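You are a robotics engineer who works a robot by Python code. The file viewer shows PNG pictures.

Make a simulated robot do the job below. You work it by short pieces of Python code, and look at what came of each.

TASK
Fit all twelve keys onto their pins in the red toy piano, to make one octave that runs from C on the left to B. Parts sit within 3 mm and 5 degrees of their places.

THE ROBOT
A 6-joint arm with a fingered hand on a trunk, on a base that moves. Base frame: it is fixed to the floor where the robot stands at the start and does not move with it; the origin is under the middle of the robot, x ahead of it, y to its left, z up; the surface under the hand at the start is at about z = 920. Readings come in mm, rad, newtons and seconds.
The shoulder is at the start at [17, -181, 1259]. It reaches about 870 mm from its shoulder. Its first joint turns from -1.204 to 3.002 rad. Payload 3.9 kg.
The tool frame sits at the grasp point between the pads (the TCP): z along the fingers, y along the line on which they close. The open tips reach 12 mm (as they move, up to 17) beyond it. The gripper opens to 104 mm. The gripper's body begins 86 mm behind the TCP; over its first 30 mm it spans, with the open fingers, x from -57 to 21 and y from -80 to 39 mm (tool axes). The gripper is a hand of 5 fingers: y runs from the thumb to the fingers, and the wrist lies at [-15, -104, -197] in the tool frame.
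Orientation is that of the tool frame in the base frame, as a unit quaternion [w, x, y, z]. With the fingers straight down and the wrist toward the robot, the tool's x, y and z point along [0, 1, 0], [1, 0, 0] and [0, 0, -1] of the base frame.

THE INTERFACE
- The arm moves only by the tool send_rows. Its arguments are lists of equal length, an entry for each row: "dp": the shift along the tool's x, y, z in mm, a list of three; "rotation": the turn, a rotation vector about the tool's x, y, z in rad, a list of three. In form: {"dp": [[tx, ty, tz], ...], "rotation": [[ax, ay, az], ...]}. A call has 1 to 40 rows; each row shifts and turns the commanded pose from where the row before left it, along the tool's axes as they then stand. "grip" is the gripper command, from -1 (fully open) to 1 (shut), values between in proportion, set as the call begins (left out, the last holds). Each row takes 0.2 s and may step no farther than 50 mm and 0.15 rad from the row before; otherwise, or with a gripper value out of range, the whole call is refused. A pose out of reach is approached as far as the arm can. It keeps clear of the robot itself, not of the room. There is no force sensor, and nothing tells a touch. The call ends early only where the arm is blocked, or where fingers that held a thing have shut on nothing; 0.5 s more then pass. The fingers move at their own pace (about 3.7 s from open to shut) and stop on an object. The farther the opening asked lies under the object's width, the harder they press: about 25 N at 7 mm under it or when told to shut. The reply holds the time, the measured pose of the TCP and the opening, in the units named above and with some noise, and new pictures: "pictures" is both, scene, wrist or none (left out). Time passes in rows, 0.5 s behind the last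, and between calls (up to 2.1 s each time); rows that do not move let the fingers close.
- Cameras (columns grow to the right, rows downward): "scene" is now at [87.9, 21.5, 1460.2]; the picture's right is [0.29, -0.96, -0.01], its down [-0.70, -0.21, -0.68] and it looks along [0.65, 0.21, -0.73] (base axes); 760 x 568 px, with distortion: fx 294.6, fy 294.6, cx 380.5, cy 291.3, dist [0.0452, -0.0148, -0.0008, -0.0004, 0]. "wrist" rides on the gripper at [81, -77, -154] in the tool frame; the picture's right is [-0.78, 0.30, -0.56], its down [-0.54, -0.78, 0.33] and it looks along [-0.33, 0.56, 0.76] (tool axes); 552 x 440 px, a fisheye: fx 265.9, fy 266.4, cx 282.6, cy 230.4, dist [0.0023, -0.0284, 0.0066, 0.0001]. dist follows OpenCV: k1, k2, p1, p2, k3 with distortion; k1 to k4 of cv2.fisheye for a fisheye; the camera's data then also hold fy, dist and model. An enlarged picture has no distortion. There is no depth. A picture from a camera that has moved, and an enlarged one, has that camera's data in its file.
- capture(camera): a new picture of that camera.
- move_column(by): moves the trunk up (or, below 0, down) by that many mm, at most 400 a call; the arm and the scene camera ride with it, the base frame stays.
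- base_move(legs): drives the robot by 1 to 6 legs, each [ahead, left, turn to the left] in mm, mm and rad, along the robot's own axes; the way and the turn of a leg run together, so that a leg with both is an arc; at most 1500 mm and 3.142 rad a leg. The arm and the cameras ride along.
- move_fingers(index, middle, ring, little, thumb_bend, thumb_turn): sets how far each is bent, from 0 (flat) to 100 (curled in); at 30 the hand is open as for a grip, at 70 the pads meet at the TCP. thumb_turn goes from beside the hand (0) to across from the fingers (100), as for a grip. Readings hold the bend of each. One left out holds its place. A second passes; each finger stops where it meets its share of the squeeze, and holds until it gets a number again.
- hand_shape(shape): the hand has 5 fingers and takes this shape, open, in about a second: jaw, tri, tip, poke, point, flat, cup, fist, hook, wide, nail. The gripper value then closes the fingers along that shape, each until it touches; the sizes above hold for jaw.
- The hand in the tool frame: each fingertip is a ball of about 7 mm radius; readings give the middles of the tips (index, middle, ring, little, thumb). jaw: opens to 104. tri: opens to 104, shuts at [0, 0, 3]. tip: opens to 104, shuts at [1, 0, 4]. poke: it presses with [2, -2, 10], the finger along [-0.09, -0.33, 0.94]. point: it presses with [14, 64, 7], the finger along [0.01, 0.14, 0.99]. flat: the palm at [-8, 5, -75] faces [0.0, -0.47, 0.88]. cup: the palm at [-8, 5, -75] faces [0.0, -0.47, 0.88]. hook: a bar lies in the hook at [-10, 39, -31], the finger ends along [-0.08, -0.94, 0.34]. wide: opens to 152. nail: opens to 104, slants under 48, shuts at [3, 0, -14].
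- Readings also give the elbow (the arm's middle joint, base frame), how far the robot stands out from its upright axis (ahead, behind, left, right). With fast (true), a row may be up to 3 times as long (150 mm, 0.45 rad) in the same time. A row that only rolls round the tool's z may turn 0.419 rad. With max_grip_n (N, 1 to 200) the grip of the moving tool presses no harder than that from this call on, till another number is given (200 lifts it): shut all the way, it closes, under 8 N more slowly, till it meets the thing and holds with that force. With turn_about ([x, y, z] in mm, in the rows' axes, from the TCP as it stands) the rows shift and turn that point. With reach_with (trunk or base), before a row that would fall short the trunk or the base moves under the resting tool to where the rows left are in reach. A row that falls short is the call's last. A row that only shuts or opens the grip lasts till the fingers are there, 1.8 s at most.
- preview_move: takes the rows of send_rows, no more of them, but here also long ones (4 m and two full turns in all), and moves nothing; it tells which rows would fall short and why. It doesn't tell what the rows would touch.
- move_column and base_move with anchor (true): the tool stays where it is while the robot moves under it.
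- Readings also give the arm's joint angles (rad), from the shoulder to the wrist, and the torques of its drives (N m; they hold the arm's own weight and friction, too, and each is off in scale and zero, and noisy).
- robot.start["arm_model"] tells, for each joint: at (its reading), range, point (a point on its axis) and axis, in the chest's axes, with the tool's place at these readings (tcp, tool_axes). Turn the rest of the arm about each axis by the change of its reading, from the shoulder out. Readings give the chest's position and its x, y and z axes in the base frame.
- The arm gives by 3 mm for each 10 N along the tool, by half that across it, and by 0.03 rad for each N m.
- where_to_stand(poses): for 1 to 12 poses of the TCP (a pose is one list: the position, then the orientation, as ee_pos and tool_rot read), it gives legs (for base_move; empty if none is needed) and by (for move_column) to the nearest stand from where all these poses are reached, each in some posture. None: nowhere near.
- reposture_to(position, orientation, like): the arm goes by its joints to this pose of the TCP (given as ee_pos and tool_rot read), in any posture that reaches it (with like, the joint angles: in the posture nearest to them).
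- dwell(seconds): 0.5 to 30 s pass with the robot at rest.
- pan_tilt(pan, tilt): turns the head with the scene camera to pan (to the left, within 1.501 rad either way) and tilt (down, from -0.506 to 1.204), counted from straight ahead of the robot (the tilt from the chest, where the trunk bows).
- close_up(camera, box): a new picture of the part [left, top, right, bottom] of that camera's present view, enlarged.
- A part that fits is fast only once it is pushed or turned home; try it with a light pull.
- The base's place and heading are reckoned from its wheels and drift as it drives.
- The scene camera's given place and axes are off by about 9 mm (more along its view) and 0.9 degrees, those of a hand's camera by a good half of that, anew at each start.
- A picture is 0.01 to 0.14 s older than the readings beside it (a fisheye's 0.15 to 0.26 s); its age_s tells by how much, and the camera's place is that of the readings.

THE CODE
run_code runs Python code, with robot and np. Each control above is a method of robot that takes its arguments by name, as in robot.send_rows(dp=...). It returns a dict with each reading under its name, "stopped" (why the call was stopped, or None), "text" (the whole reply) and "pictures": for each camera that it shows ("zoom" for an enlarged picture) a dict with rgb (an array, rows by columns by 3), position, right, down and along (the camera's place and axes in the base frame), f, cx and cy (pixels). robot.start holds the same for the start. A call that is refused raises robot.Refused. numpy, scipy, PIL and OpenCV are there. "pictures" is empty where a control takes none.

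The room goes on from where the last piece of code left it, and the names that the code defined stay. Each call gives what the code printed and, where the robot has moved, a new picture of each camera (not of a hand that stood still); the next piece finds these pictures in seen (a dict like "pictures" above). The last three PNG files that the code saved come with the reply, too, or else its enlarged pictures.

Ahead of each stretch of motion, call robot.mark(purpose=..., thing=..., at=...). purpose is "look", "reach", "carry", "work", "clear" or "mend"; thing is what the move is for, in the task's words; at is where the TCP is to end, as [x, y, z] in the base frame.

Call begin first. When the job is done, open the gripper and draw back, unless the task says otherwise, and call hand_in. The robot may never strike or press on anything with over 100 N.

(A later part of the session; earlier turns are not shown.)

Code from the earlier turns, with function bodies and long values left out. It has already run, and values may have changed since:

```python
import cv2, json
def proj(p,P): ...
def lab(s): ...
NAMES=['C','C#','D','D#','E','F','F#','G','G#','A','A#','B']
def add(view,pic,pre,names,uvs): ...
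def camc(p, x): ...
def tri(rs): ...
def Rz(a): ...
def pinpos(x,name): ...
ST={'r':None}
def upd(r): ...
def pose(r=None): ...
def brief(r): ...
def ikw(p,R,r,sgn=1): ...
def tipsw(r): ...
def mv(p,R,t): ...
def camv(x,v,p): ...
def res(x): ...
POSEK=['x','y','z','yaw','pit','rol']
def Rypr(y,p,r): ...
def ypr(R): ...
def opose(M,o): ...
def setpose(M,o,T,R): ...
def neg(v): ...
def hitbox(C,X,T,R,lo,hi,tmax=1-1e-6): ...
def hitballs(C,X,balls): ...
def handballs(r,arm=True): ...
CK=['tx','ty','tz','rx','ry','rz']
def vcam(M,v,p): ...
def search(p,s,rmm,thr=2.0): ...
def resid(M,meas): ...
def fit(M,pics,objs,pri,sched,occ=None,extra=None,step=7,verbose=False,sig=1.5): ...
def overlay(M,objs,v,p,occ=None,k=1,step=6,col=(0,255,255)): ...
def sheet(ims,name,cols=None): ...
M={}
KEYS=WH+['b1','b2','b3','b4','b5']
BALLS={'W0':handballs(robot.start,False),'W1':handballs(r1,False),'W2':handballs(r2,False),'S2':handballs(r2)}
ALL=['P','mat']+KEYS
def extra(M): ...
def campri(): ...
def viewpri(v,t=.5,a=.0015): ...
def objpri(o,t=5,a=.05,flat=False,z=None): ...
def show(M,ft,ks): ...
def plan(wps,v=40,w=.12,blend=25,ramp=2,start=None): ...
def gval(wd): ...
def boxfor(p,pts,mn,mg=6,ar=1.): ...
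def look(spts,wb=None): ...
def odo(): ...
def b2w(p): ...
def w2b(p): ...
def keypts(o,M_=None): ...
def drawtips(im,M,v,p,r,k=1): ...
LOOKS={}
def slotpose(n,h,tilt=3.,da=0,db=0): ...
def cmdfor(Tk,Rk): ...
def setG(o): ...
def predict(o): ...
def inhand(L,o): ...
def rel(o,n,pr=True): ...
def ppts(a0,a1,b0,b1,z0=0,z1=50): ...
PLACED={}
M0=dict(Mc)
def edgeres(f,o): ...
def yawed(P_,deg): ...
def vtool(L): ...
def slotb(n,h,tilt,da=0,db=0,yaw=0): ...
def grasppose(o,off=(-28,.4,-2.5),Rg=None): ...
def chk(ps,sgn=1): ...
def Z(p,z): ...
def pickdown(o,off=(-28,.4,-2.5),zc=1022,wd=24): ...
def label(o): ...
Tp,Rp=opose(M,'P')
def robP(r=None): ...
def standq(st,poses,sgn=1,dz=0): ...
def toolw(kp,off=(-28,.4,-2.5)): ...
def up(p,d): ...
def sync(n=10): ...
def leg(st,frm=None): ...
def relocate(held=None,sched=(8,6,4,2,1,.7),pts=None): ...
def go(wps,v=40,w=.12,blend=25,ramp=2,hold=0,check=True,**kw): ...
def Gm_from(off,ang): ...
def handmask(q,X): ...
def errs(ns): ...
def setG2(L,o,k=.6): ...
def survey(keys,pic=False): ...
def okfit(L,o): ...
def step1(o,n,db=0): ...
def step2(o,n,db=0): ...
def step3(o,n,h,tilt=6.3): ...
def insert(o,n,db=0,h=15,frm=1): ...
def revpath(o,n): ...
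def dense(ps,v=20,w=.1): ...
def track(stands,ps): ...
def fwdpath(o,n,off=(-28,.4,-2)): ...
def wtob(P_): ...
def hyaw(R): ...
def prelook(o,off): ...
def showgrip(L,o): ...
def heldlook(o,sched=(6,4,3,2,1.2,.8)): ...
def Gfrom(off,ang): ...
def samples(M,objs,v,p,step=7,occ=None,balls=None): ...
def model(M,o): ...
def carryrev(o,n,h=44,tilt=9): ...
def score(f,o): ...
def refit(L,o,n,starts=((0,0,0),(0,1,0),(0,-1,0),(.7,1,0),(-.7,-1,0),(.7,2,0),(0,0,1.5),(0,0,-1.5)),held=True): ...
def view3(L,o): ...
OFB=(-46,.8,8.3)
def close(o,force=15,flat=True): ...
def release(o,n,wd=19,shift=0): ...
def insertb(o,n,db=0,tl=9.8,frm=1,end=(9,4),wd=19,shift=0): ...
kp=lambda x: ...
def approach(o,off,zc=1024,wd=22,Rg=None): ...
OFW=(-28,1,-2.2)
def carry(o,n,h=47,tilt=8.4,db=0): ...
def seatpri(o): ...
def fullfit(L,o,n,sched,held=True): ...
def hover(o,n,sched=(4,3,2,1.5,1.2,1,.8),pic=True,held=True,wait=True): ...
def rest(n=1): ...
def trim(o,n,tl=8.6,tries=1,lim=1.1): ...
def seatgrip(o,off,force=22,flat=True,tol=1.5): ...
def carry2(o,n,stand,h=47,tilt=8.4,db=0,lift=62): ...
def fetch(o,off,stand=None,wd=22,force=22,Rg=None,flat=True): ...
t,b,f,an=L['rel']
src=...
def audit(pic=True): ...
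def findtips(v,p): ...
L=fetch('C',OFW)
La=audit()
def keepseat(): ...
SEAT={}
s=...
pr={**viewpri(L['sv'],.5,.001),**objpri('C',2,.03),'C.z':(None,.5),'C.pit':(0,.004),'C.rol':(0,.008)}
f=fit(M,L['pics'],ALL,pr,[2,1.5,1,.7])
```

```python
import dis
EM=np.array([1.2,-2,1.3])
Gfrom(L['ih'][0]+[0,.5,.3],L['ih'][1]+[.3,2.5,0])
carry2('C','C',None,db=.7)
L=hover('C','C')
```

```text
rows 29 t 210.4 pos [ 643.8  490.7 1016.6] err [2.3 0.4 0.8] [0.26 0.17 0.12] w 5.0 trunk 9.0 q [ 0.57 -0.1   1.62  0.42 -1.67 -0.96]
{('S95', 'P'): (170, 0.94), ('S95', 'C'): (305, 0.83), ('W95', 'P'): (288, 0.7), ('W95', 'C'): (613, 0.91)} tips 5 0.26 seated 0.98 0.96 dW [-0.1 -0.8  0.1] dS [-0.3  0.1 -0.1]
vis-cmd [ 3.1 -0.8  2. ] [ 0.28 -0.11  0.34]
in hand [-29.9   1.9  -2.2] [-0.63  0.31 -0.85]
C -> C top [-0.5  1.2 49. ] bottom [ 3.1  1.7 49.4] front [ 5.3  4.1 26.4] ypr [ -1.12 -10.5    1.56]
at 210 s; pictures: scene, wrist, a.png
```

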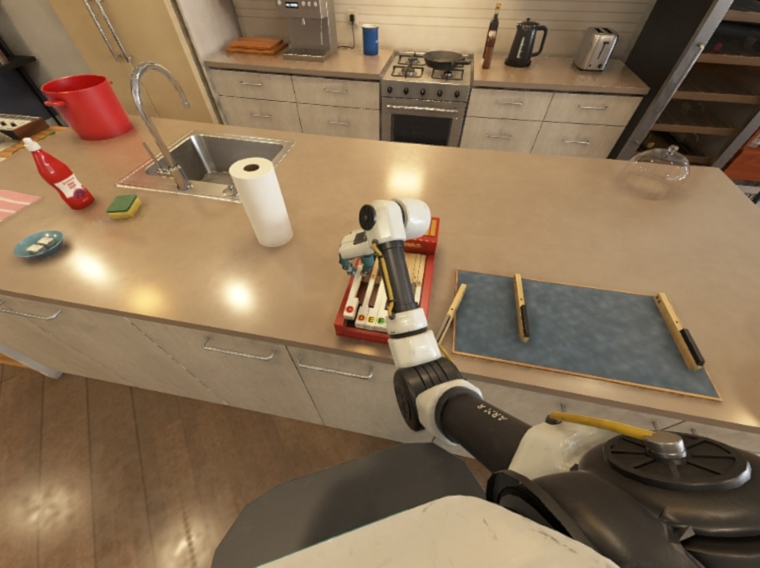

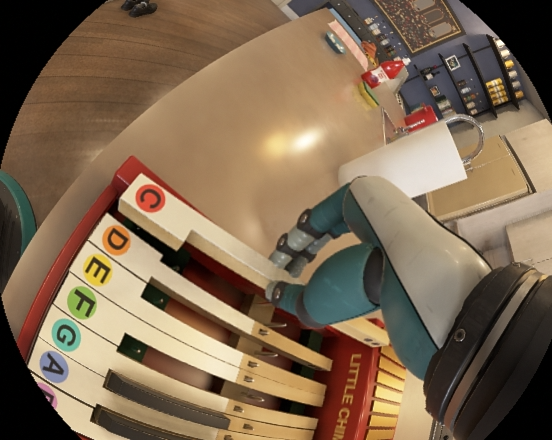

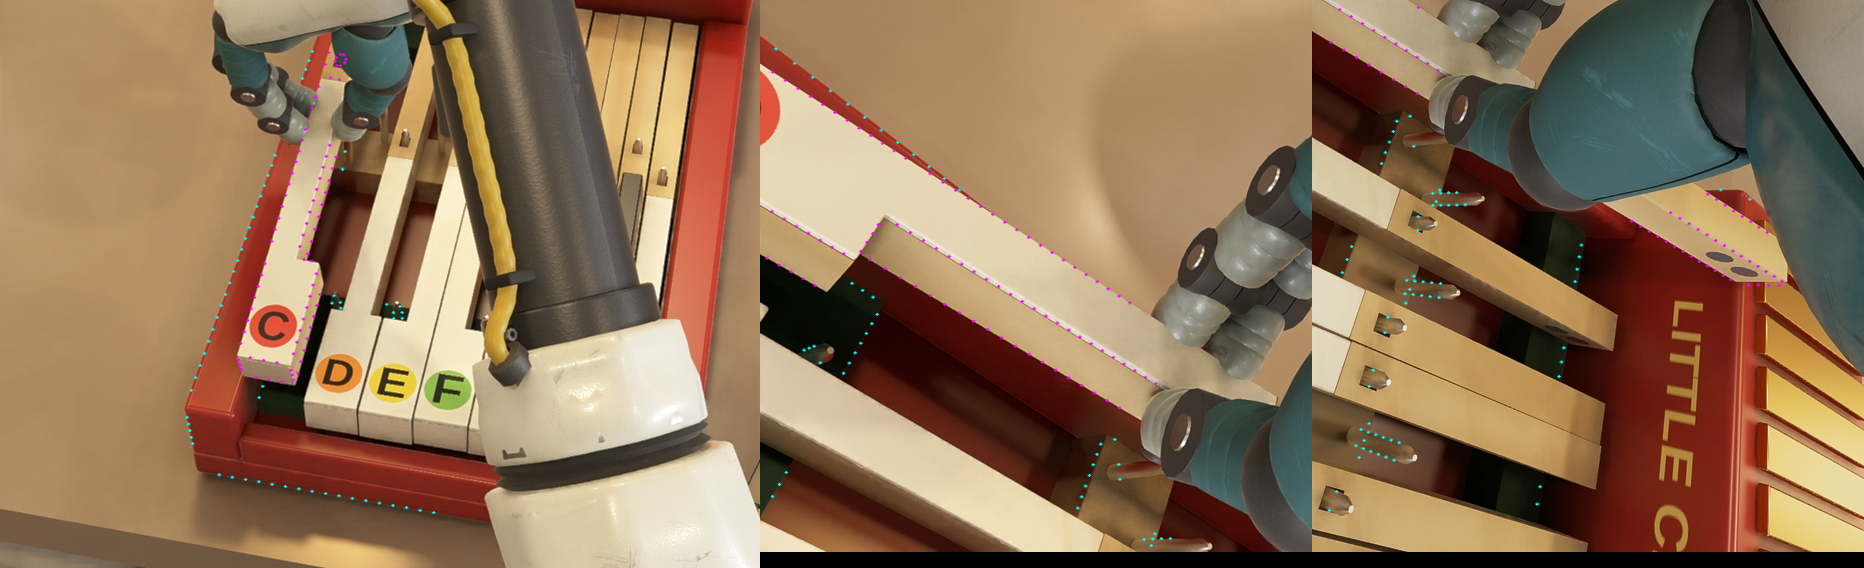

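```python
L=insert('C','C',db=.6,h=17)
```

```text
rows 11 t 212.7 pos [641.  488.2 998.4] err [ 1.7 -1.5 -0.8] [-0.14  0.07 -0.08] w 5.0 trunk 9.0 q [ 0.57 -0.1   1.57  0.41 -1.66 -0.98]
{('S96', 'P'): (148, 0.98), ('S96', 'C'): (247, 0.88), ('W96', 'P'): (264, 0.78), ('W96', 'C'): (529, 0.94)} tips 4 0.18 seated 0.99 0.94 dW [ 0.9 -0.6 -1.1] dS [0.1 0.1 0.4]
vis-cmd [ 2.  -1.8  0.2] [-0.32  0.24  0.12]
in hand [-29.9   1.3  -0.9] [-0.37  0.79 -0.61]
C -> C top [-3.2  0.7 28.2] bottom [-0.4  0.6 28.4] front [ 0.8  0.1 10.9] ypr [ 0.26 -7.95 -0.31]
rows 5 t 213.8 pos [640.7 488.1 995.7] err [ 1.2 -1.2  0.4] [ 0.1  -0.05  0.03] w 5.0 trunk 9.0 q [ 0.56 -0.1   1.57  0.4  -1.65 -0.99]
{('S97', 'P'): (151, 0.93), ('S97', 'C'): (240, 0.93), ('W97', 'P'): (268, 0.75), ('W97', 'C'): (526, 0.95)} tips 4 0.25 seated 0.99 0.94 dW [ 0.9 -0.9  0.3] dS [-0.   0.2  0.4]
vis-cmd [ 2.4 -1.4  0.8] [-0.18  0.05  0.32]
in hand [-29.9   1.2  -0.8] [-0.35  1.49 -0.58]
C -> C top [-2.5  0.6 24.9] bottom [ 0.3  0.6 25.1] front [1.6 0.1 7.2] ypr [ 0.25 -8.14 -0.11]
rows 5 t 214.9 pos [640.5 489.9 987.7] err [ 0.2  0.9 -0.5] [-0.11 -0.04  0.25] w 4.9 trunk 9.0 q [ 0.57 -0.09  1.54  0.42 -1.65 -0.98]
{('S98', 'P'): (156, 0.94), ('S98', 'C'): (241, 0.82), ('W98', 'P'): (249, 0.77), ('W98', 'C'): (521, 0.94)} tips 4 0.23 seated 0.99 0.95 dW [ 1.4 -0.4 -1.3] dS [-0.   0.2  0.4]
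vis-cmd [ 1.8 -1.   1.6] [-0.27 -0.33  0.44]
in hand [-29.9   1.5  -1.3] [-0.6   0.57 -0.62]
C -> C top [-2.3  0.5 18.6] bottom [ 0.3  0.4 18.8] front [1.3 0.4 2.6] ypr [ 0.   -7.38 -0.28]
w 20.2 None [[7.9, 17.0, 3.4], [-9.2, 15.9, 3.2], [-0.2, -17.6, 2.8]]
{('S99', 'C'): (245, 1.0), ('W99', 'C'): (537, 0.96), ('S99', 'P'): (159, 0.97), ('W99', 'P'): (237, 0.8)} tips 4 0.18 seated 0.99 0.95 dW [ 1.6  0.1 -0.9] dS [-0.2  0.1  0.1]
C -> C top [-0.7  0.2  0.6] bottom [-0.6  0.   0.6] front [-0.6  0.3  0.3] ypr [-0.14 -0.14 -0.57]
at 216 s; pictures: scene, wrist, a.png
```

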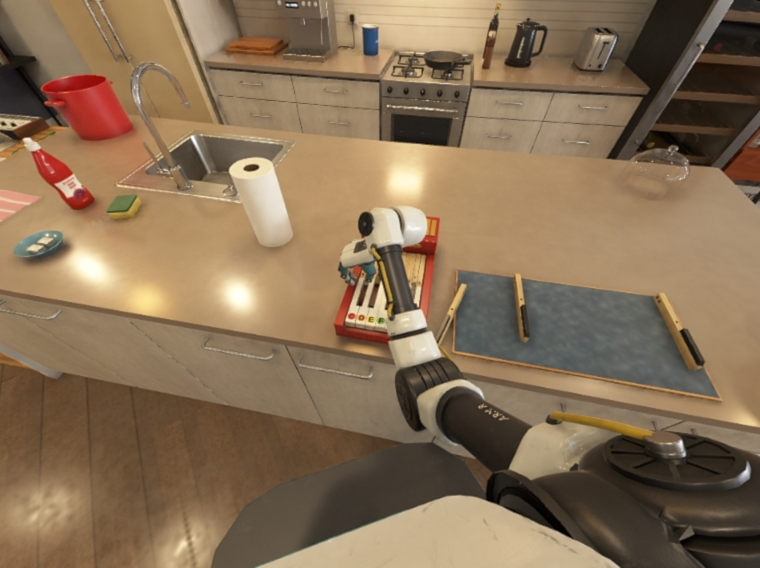

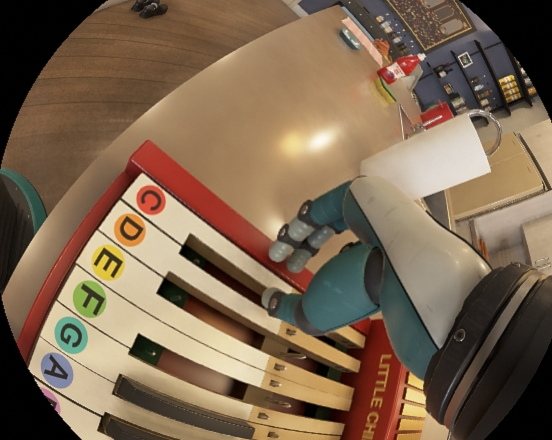

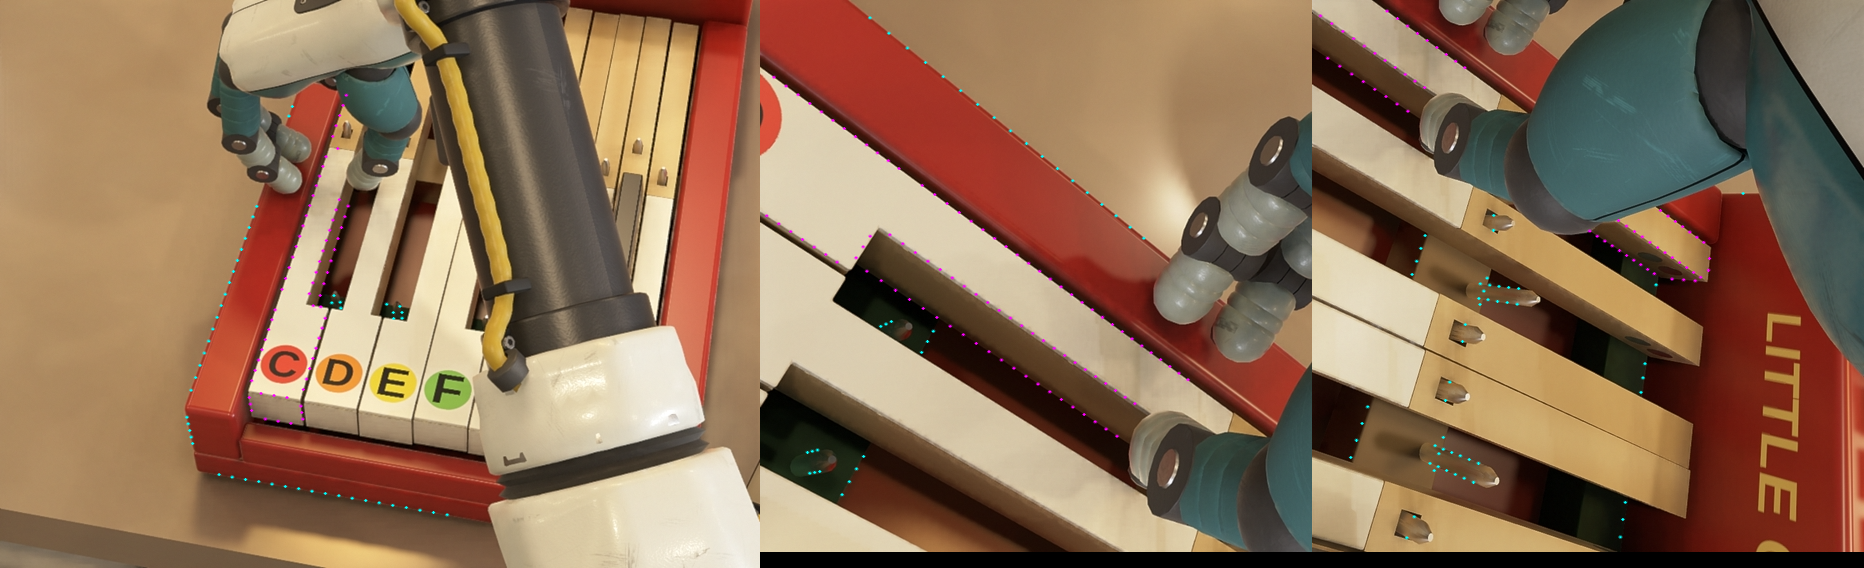

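```python
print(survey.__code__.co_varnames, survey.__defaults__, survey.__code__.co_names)
print({k:round(v,3) for k,v in M.items() if k.split('.')[0] in ('b1','b2','b5')})
Ls=survey(['b2','b1'])
print({k:round(v,3) for k,v in M.items() if k.split('.')[0] in ('b1','b2','b5')})
```

```text
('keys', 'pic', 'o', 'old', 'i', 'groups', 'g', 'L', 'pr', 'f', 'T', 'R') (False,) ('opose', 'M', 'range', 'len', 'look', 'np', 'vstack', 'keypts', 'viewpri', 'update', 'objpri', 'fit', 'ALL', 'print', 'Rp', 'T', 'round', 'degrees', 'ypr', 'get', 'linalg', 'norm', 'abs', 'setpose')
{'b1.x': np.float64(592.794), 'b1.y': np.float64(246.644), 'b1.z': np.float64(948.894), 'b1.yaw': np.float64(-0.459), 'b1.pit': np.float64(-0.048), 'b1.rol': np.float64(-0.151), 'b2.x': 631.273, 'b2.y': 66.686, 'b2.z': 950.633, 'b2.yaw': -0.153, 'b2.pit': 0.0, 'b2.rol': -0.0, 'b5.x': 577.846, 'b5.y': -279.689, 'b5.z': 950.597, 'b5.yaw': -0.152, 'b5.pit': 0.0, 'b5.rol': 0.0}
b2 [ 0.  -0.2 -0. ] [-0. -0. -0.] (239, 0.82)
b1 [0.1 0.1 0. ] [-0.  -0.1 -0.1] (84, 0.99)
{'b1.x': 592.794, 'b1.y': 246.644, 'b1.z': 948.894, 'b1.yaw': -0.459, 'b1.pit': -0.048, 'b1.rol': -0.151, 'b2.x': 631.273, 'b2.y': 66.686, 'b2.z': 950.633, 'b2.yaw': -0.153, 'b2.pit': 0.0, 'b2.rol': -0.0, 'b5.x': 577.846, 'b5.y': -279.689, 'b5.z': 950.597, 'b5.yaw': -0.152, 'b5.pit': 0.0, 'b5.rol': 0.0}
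at 216 s; pictures: 988_zoom.png
```

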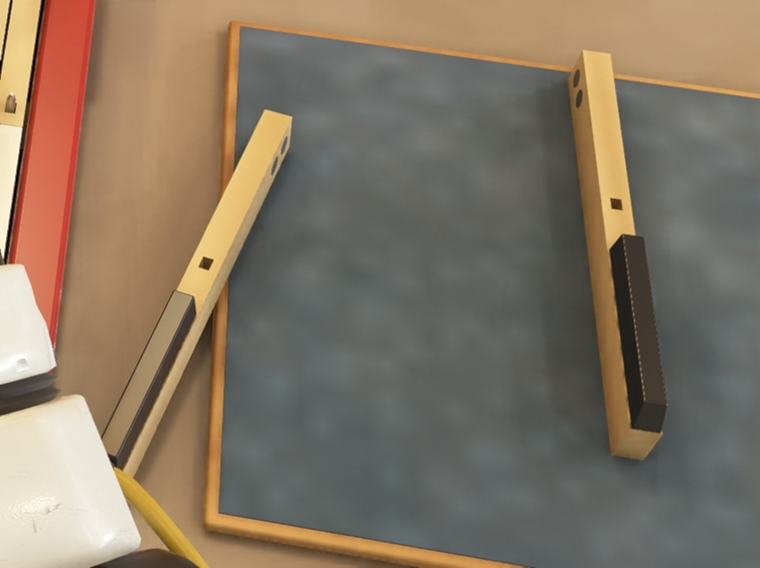

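```python
L=fetch('b2',OFB)
print(L.get('ih'))
showgrip(L,'b2')
```

```text
rows 21 t 220.7 pos [585.1  76.3 978. ] err [-0.1 -0.6  1.1] [0.12 0.1  0.18] w 22.6 trunk 9.0 q [ 0.04  1.17  1.51  1.77 -1.34 -1.22]
hand at [-43.6   0.3  27.9] [-0.43 -0.22 -0.03] {('S101', 'b2'): (143, 0.79), ('W101', 'b2'): (372, 0.93)}
vis-cmd [ 2.3 -0.7  1.6]
rows 6 t 222.0 pos [585.4  74.9 956. ] err [ 1.7 -2.6 -2. ] [0.13 0.22 0.29] w 22.6 trunk 9.0 q [ 0.05  1.12  1.48  1.72 -1.35 -1.25]
hand at [-45.5  -0.1   7.3] [-0.43 -0.25  0.12] {('S102', 'b2'): (141, 0.77), ('W102', 'b2'): (368, 0.97)}
vis-cmd [ 1.9 -1.6 -0.1]
w 3.9 [[6.7, 9.0, 3.8], [-8.1, 9.0, 4.3], [0.6, -11.8, 2.4]]
in hand [-45.1   1.    7.4] [ 1.07 -0.24 -1.33] {('S103', 'b2'): (115, 0.86), ('W103', 'b2'): (375, 0.97)}
(array([-45.1,   1. ,   7.4]), array([ 1.07, -0.24, -1.33]))
at 224 s; pictures: scene, wrist, a.png
```

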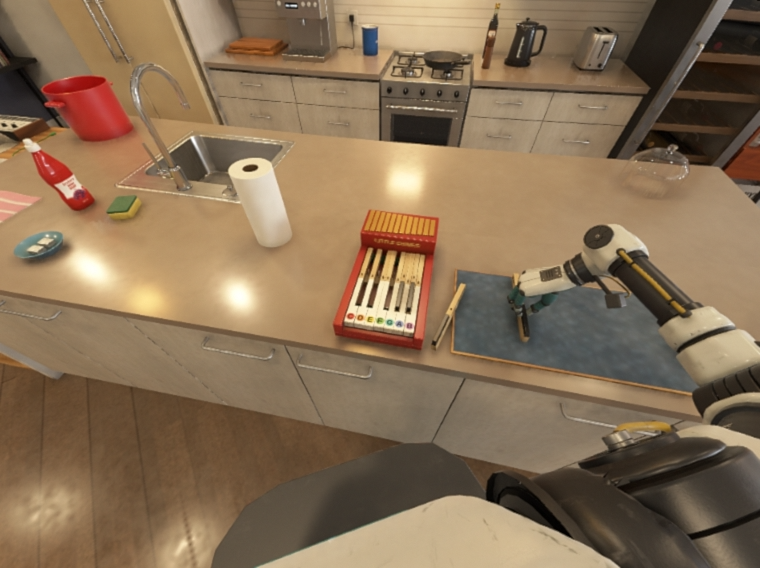

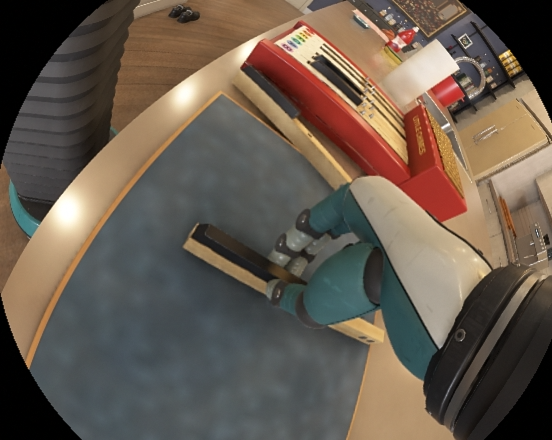

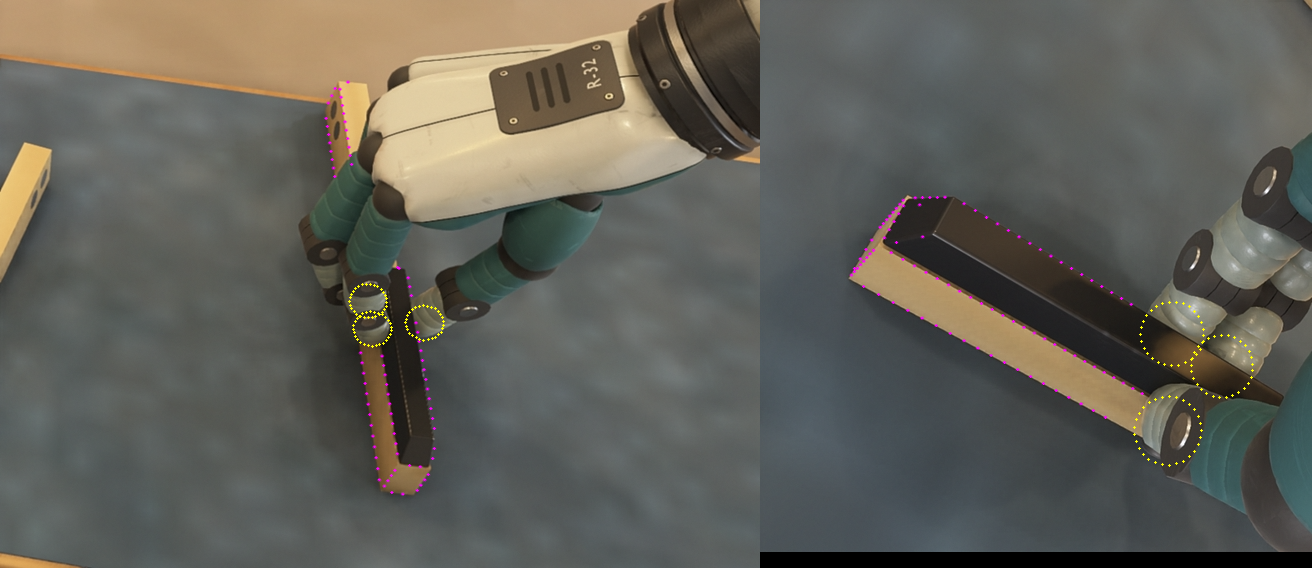

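```python
ih=L['ih']
La=audit(); keepseat()
EM=np.array([2.0,-1.4,1.0])
Gfrom(ih[0]+[0,.3,.3],ih[1]+[0,1.5,0])
carry2('b2','C#',None,h=45,tilt=9.5)
L=hover('b2','C#')
```

```text
C [-0.4  0.2  0.5] [-0.2 -0.  -0. ] (438, 1.0) | D [-0.4  0.3  0.5] [ 0.2 -0.  -0.1] (440, 1.0) | E [-0.7 -0.1  0.5] [ 0.  -0.  -0.7] (337, 0.99) | F [ 0.2 -0.2  0.5] [0.1 0.  0.4] (530, 0.98) | G [-0.1  0.2  0.5] [ 0.1 -0.  -0.3] (417, 0.91) | G# [-0.4  0.1  0.5] [-0.  0. -0.] (197, 0.78) | A [0.  0.2 0.5] [ 0.1 -0.  -1.1] (453, 0.97) | A# [ 0.4 -0.   0.5] [ 0.2 -0.   0.7] (373, 0.84) | B [-0.7 -0.3  0.5] [-0. -0.  0.] (510, 1.0) | 
rows 23 t 228.5 pos [ 635.9  473.6 1018.9] err [-1.  -1.5 -1. ] [0.06 0.03 0.01] w 3.9 trunk 9.0 q [ 0.55 -0.07  1.67  0.43 -1.7  -0.94]
{('S105', 'P'): (144, 0.97), ('S105', 'b2'): (118, 0.51), ('W105', 'P'): (251, 0.83), ('W105', 'b2'): (129, 0.35)} tips 5 0.11 seated 1.0 0.94 dW [ 1.6  0.3 -2. ] dS [-0.2  0.   0.2]
vis-cmd [ 1.7 -1.6 -0.1] [-0.    0.29  0.27]
in hand [-43.2  -3.3  14. ] [ 0.66 -1.16 -3.95]
b2 -> C# top [-3.8  3.7 38.3] bottom [ 0.2  2.8 38.7] front [ 2.2  3.2 18.3] ypr [ -0.21 -11.62  -2.54]
at 229 s; pictures: scene, wrist, a.png
```

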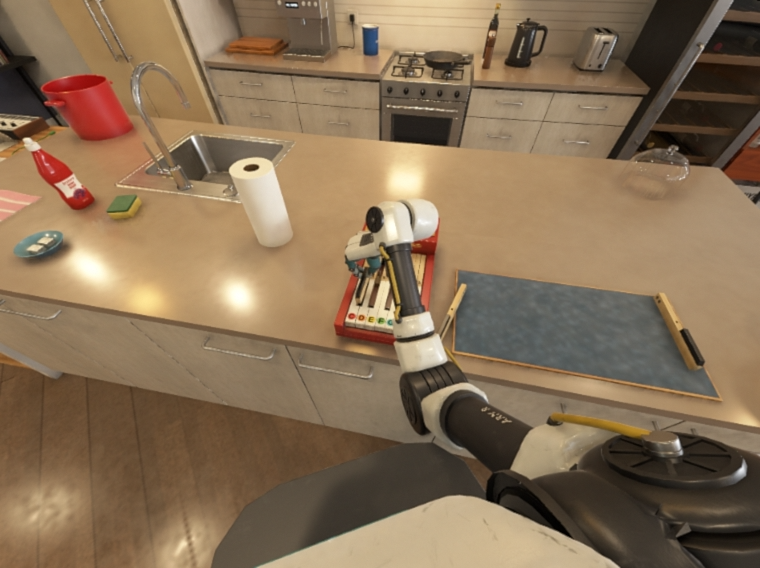

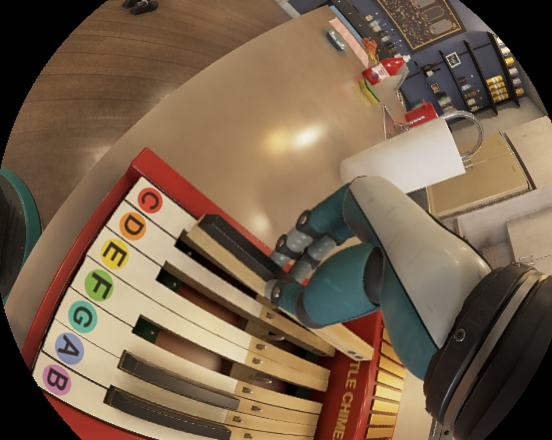

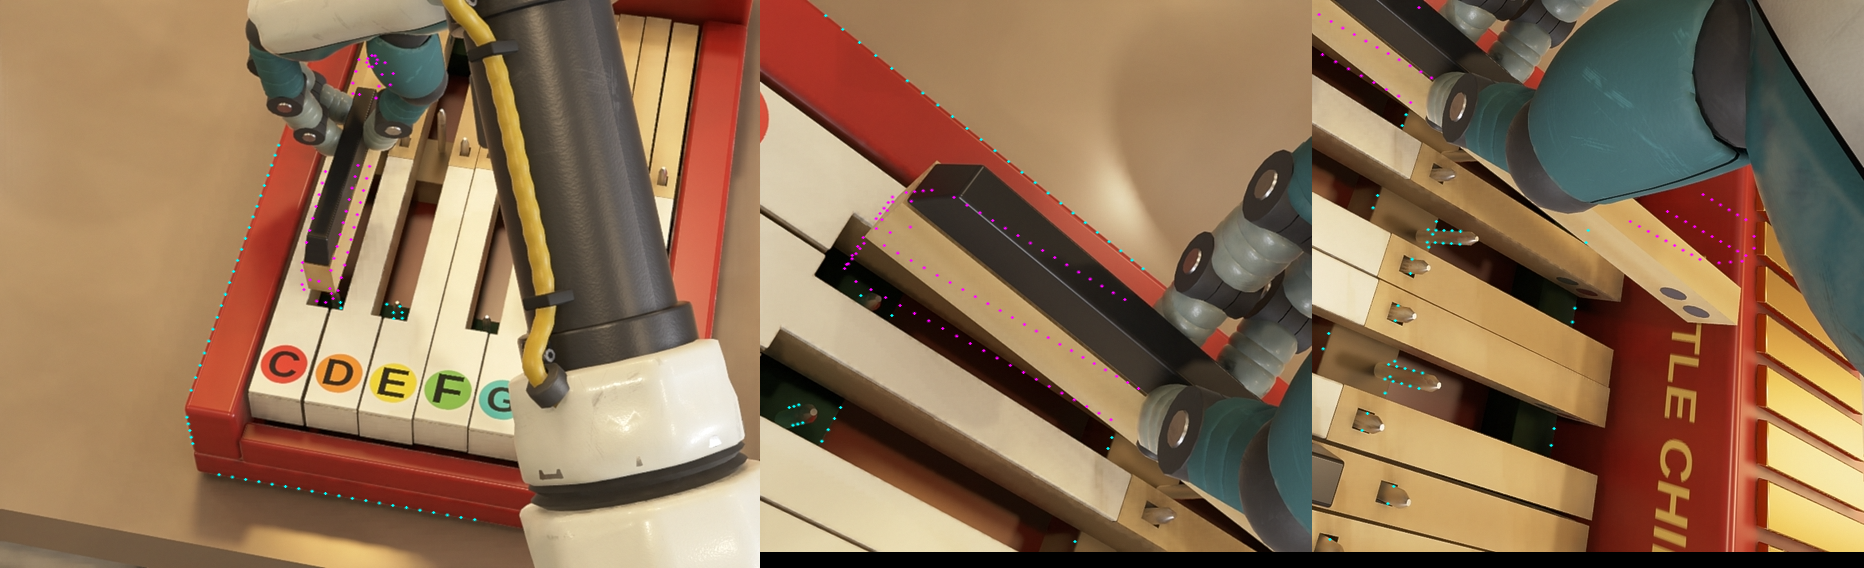

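```python
Gfrom(ih[0]+[0,.3,.3],ih[1]+[0,7.5,0])
L=hover('b2','C#')
```

```text
{('S106', 'P'): (146, 0.95), ('S106', 'b2'): (97, 0.44), ('W106', 'P'): (257, 0.85), ('W106', 'b2'): (382, 0.94)} tips 5 0.12 seated 1.0 0.94 dW [ 1.7  0.3 -1.9] dS [-0.2  0.   0.2]
vis-cmd [ 1.8 -1.6 -0.1] [-0.01  0.31  0.27]
in hand [-45.4   1.9   8. ] [-6.51  3.33 -2.78]
b2 -> C# top [-3.7 -6.6 40.9] bottom [-1.3 -6.9 41.1] front [ 0.2  5.9 29. ] ypr [-7.31 -6.86 -0.1 ]
at 229 s; pictures: a.png
```

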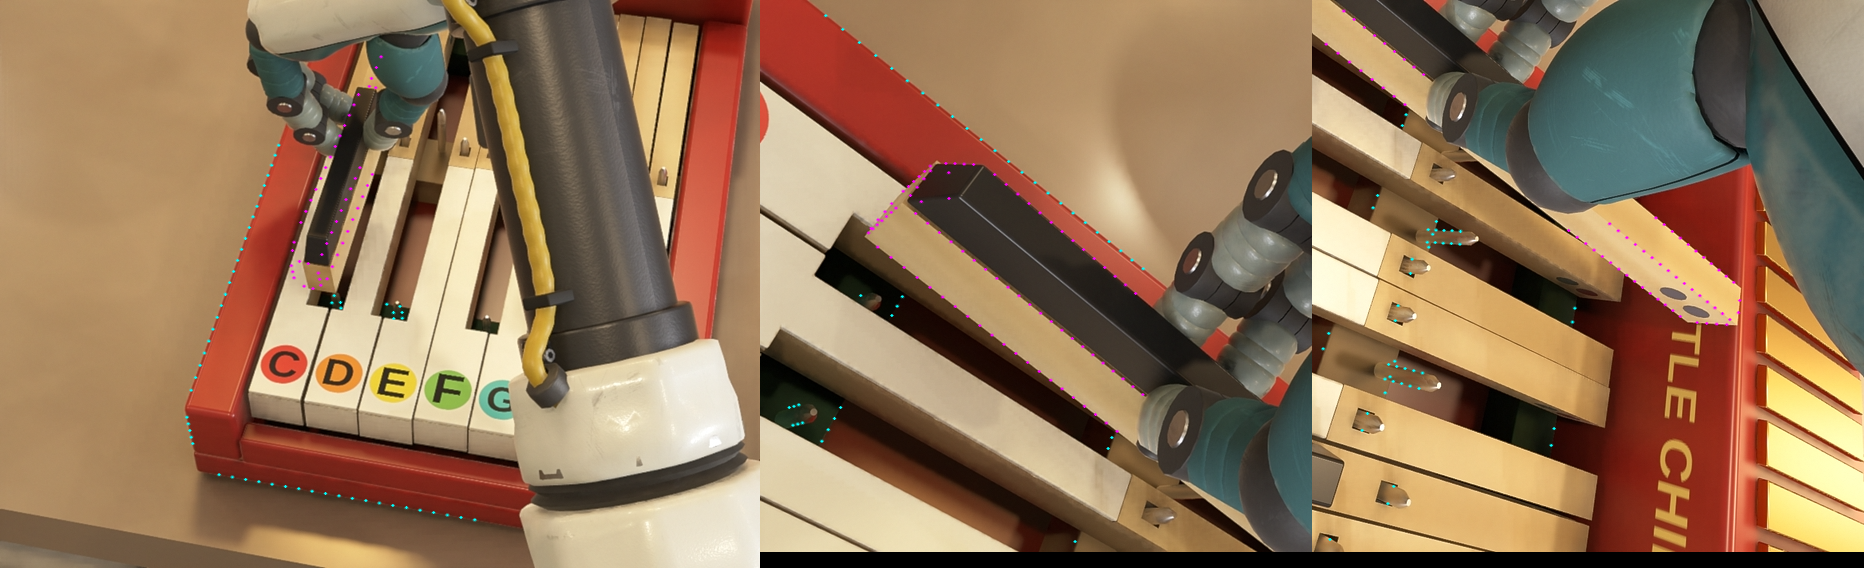

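```python
best=None
for off,ang in [((-45.3,1.2,7.8),(-3.5,4.0,-1.5)),((-45.3,1.5,7.5),(-2,5.0,-1.5)),((-45.3,2.5,7.),(-4.5,4.0,-1.5))]:
    Gfrom(np.array(off),np.array(ang))
    L=hover('b2','C#')
    print()
```

```text
{('S107', 'P'): (144, 0.97), ('S107', 'b2'): (101, 0.45), ('W107', 'P'): (257, 0.85), ('W107', 'b2'): (382, 0.93)} tips 5 0.11 seated 1.0 0.95 dW [ 1.6  0.3 -2. ] dS [-0.2  0.   0.2]
vis-cmd [ 1.8 -1.6 -0.1] [-0.01  0.31  0.27]
in hand [-45.4   2.    8. ] [-6.51  3.33 -2.78]
b2 -> C# top [-3.7 -6.6 40.9] bottom [-1.3 -6.9 41.1] front [ 0.2  5.9 29. ] ypr [-7.31 -6.86 -0.09]

{('S108', 'P'): (146, 0.95), ('S108', 'b2'): (96, 0.44), ('W108', 'P'): (257, 0.85), ('W108', 'b2'): (385, 0.94)} tips 5 0.11 seated 1.0 0.94 dW [ 1.6  0.3 -2. ] dS [-0.2  0.   0.2]
vis-cmd [ 1.8 -1.6 -0.1] [-0.01  0.3   0.27]
in hand [-45.4   1.9   8. ] [-6.52  3.33 -2.78]
b2 -> C# top [-3.7 -6.6 40.9] bottom [-1.3 -6.9 41.1] front [ 0.2  5.9 29. ] ypr [-7.31 -6.86 -0.09]

{('S109', 'P'): (146, 0.95), ('S109', 'b2'): (96, 0.45), ('W109', 'P'): (256, 0.85), ('W109', 'b2'): (384, 0.93)} tips 5 0.11 seated 1.0 0.94 dW [ 1.7  0.3 -1.9] dS [-0.2  0.   0.2]
vis-cmd [ 1.8 -1.6 -0.1] [-0.01  0.31  0.27]
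in hand [-45.4   1.9   8. ] [-6.52  3.33 -2.78]
b2 -> C# top [-3.7 -6.6 40.9] bottom [-1.3 -6.9 41.1] front [ 0.2  5.9 29. ] ypr [-7.31 -6.86 -0.1 ]
at 229 s; pictures: a.png
```

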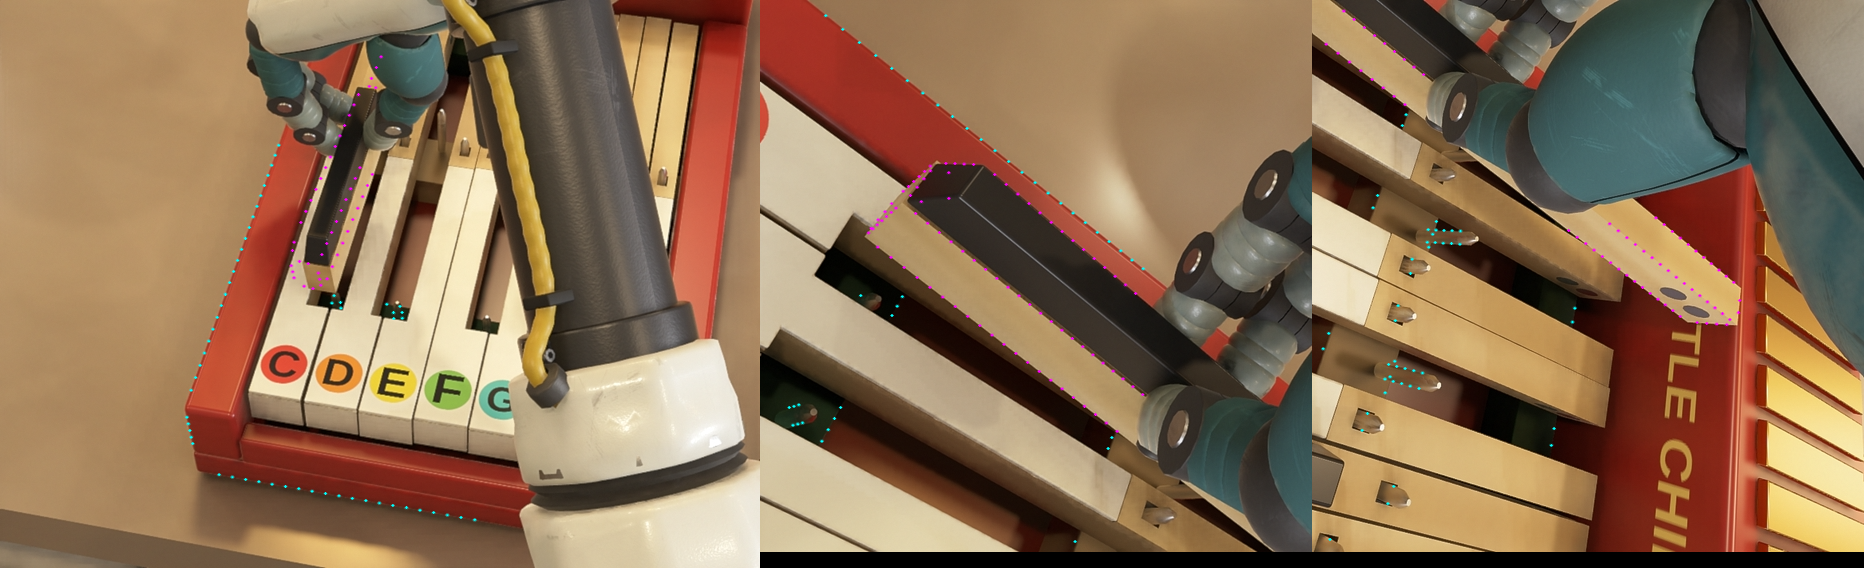

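```python
rest()
Gfrom(np.array((-45.3,1.2,7.8)),np.array((-2.5,3.5,-1.5)))
L=hover('b2','C#')
```

```text
{('S110', 'P'): (147, 0.96), ('S110', 'b2'): (192, 0.9), ('W110', 'P'): (254, 0.85), ('W110', 'b2'): (371, 0.94)} tips 5 0.12 seated 1.0 0.94 dW [ 1.5  0.3 -1.9] dS [-0.2 -0.   0.2]
vis-cmd [ 1.7 -1.6 -0.1] [0.01 0.29 0.26]
in hand [-45.1   1.7   7.4] [-1.02  5.62 -3.9 ]
b2 -> C# top [-3.5 -2.3 39.9] bottom [-1.9 -3.1 40. ] front [-1.5 -0.  31.5] ypr [-1.73 -4.8  -2.2 ]
at 229 s; pictures: scene, wrist, a.png
```

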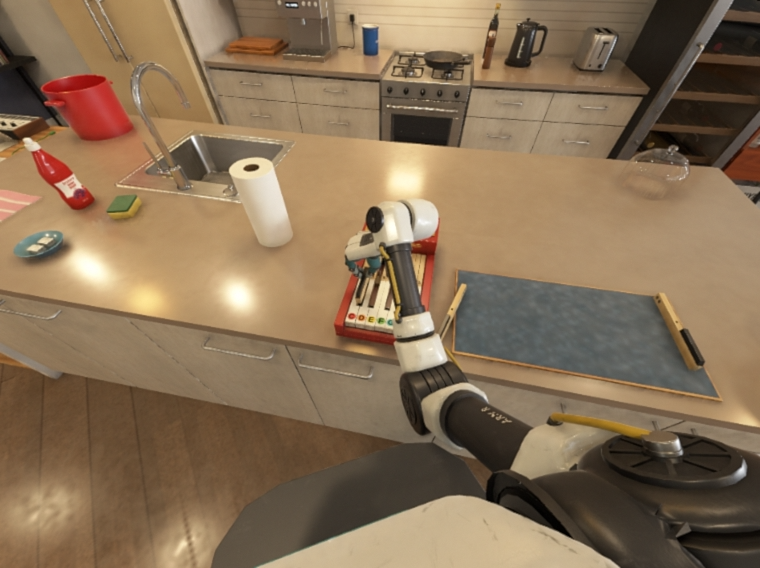

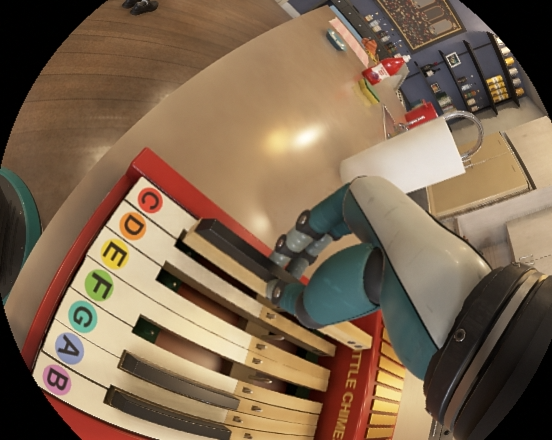

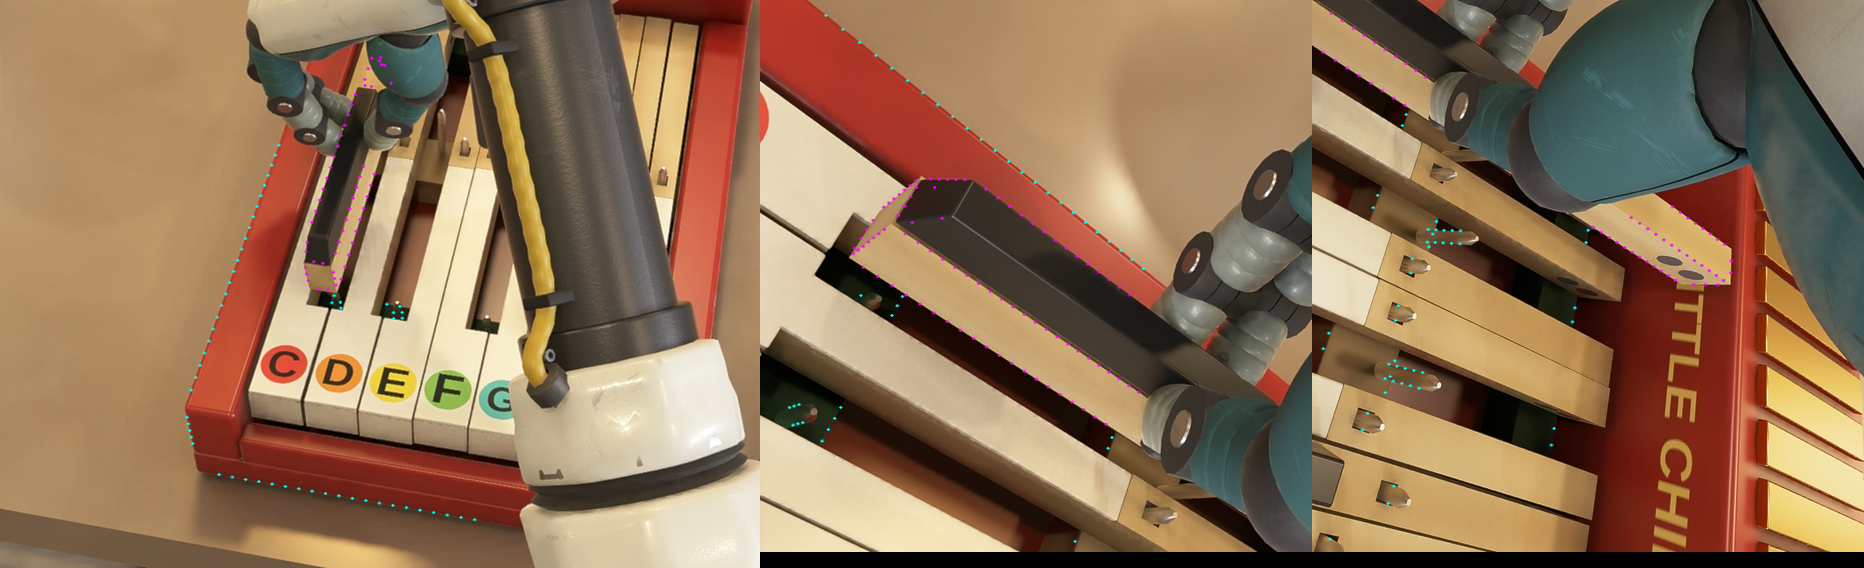

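```python
rest()
L=hover('b2','C#')
print(ST['r'].get('fingertips'), ST['r'].get('grip_width'))
```

```text
{('S111', 'P'): (148, 0.93), ('S111', 'b2'): (198, 0.88), ('W111', 'P'): (253, 0.83), ('W111', 'b2'): (373, 0.95)} tips 5 0.14 seated 1.0 0.95 dW [ 1.4  0.4 -2. ] dS [-0.2  0.   0.1]
vis-cmd [ 1.7 -1.7 -0.1] [0.02 0.28 0.26]
in hand [-45.1   1.6   7.7] [-0.81  5.67 -3.95]
b2 -> C# top [-3.5 -2.1 39.6] bottom [-1.9 -2.9 39.7] front [-1.5 -0.3 31.3] ypr [-1.52 -4.76 -2.28]
[[7.4, 7.9, 4.2], [-8.0, 7.7, 3.4], [-25.4, -4.0, -66.2], [-36.6, -4.7, -71.3], [0.6, -11.8, 2.4]] 3.9
at 229 s; pictures: scene, wrist, a.png
```

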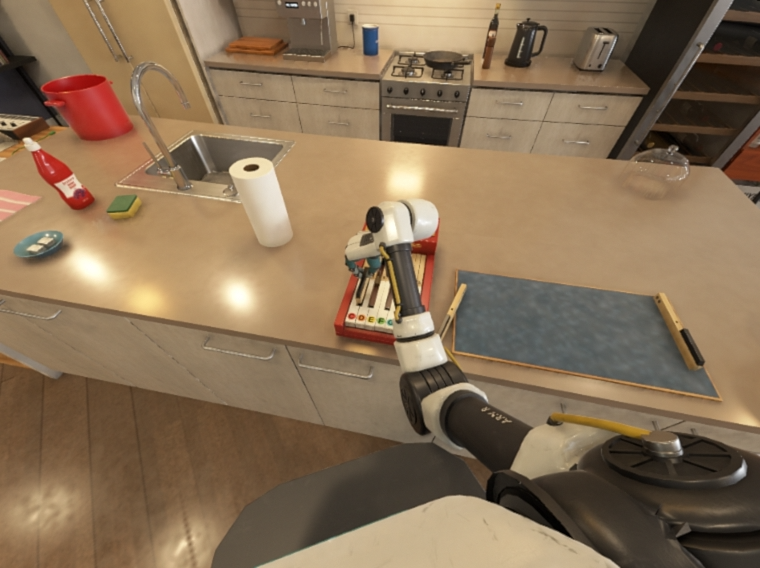

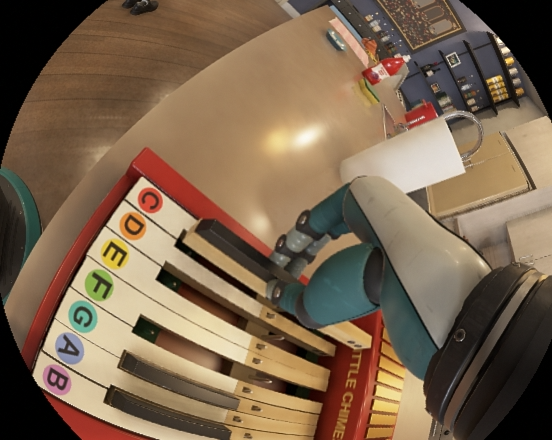

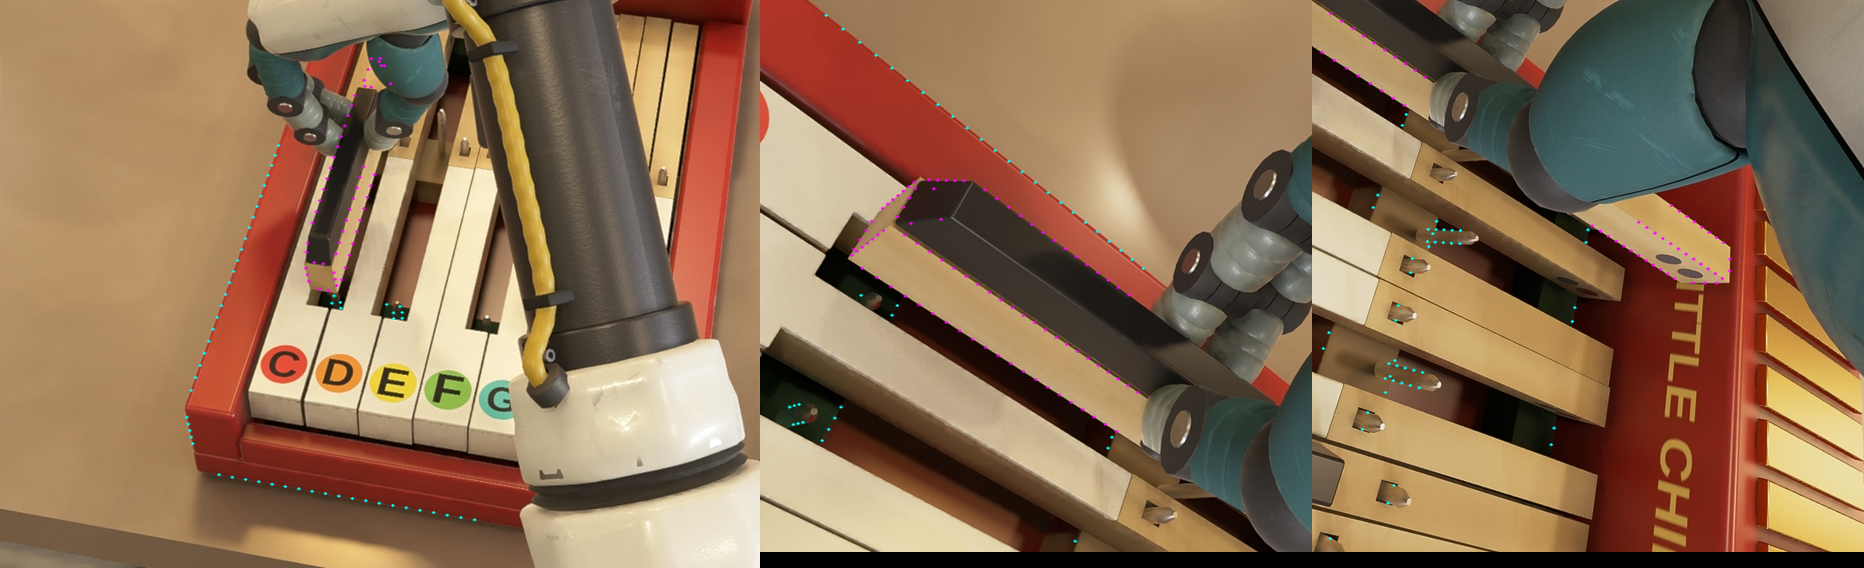

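```python
L=insertb('b2','C#',db=0,tl=10,end=(10,4))
```

```text
rows 14 t 232.3 pos [ 636.6  474.2 1005.6] err [ 0.1 -1.3 -0.8] [0.07 0.28 0.07] w 3.9 trunk 9.0 q [ 0.48 -0.07  1.72  0.44 -1.61 -1.03]
{('S112', 'P'): (137, 0.39), ('S112', 'b2'): (160, 0.83), ('W112', 'P'): (217, 0.36), ('W112', 'b2'): (336, 0.99)} tips 4 0.32 seated 0.99 0.95 dW [ 2.5 -0.8 -0.2] dS [-0.2 -0.  -0.1]
vis-cmd [ 2.2 -1.6  1.4] [-0.35  0.23  0.41]
in hand [-46.    2.1   8. ] [-0.25  7.25 -2.96]
b2 -> C# top [-2.5  0.2 30.3] bottom [ 0.4  0.3 30.5] front [ 1.6 -1.3 15.6] ypr [ 0.95 -8.44  0.42]
HALT 1
at 232 s; pictures: scene, wrist, a.png
```

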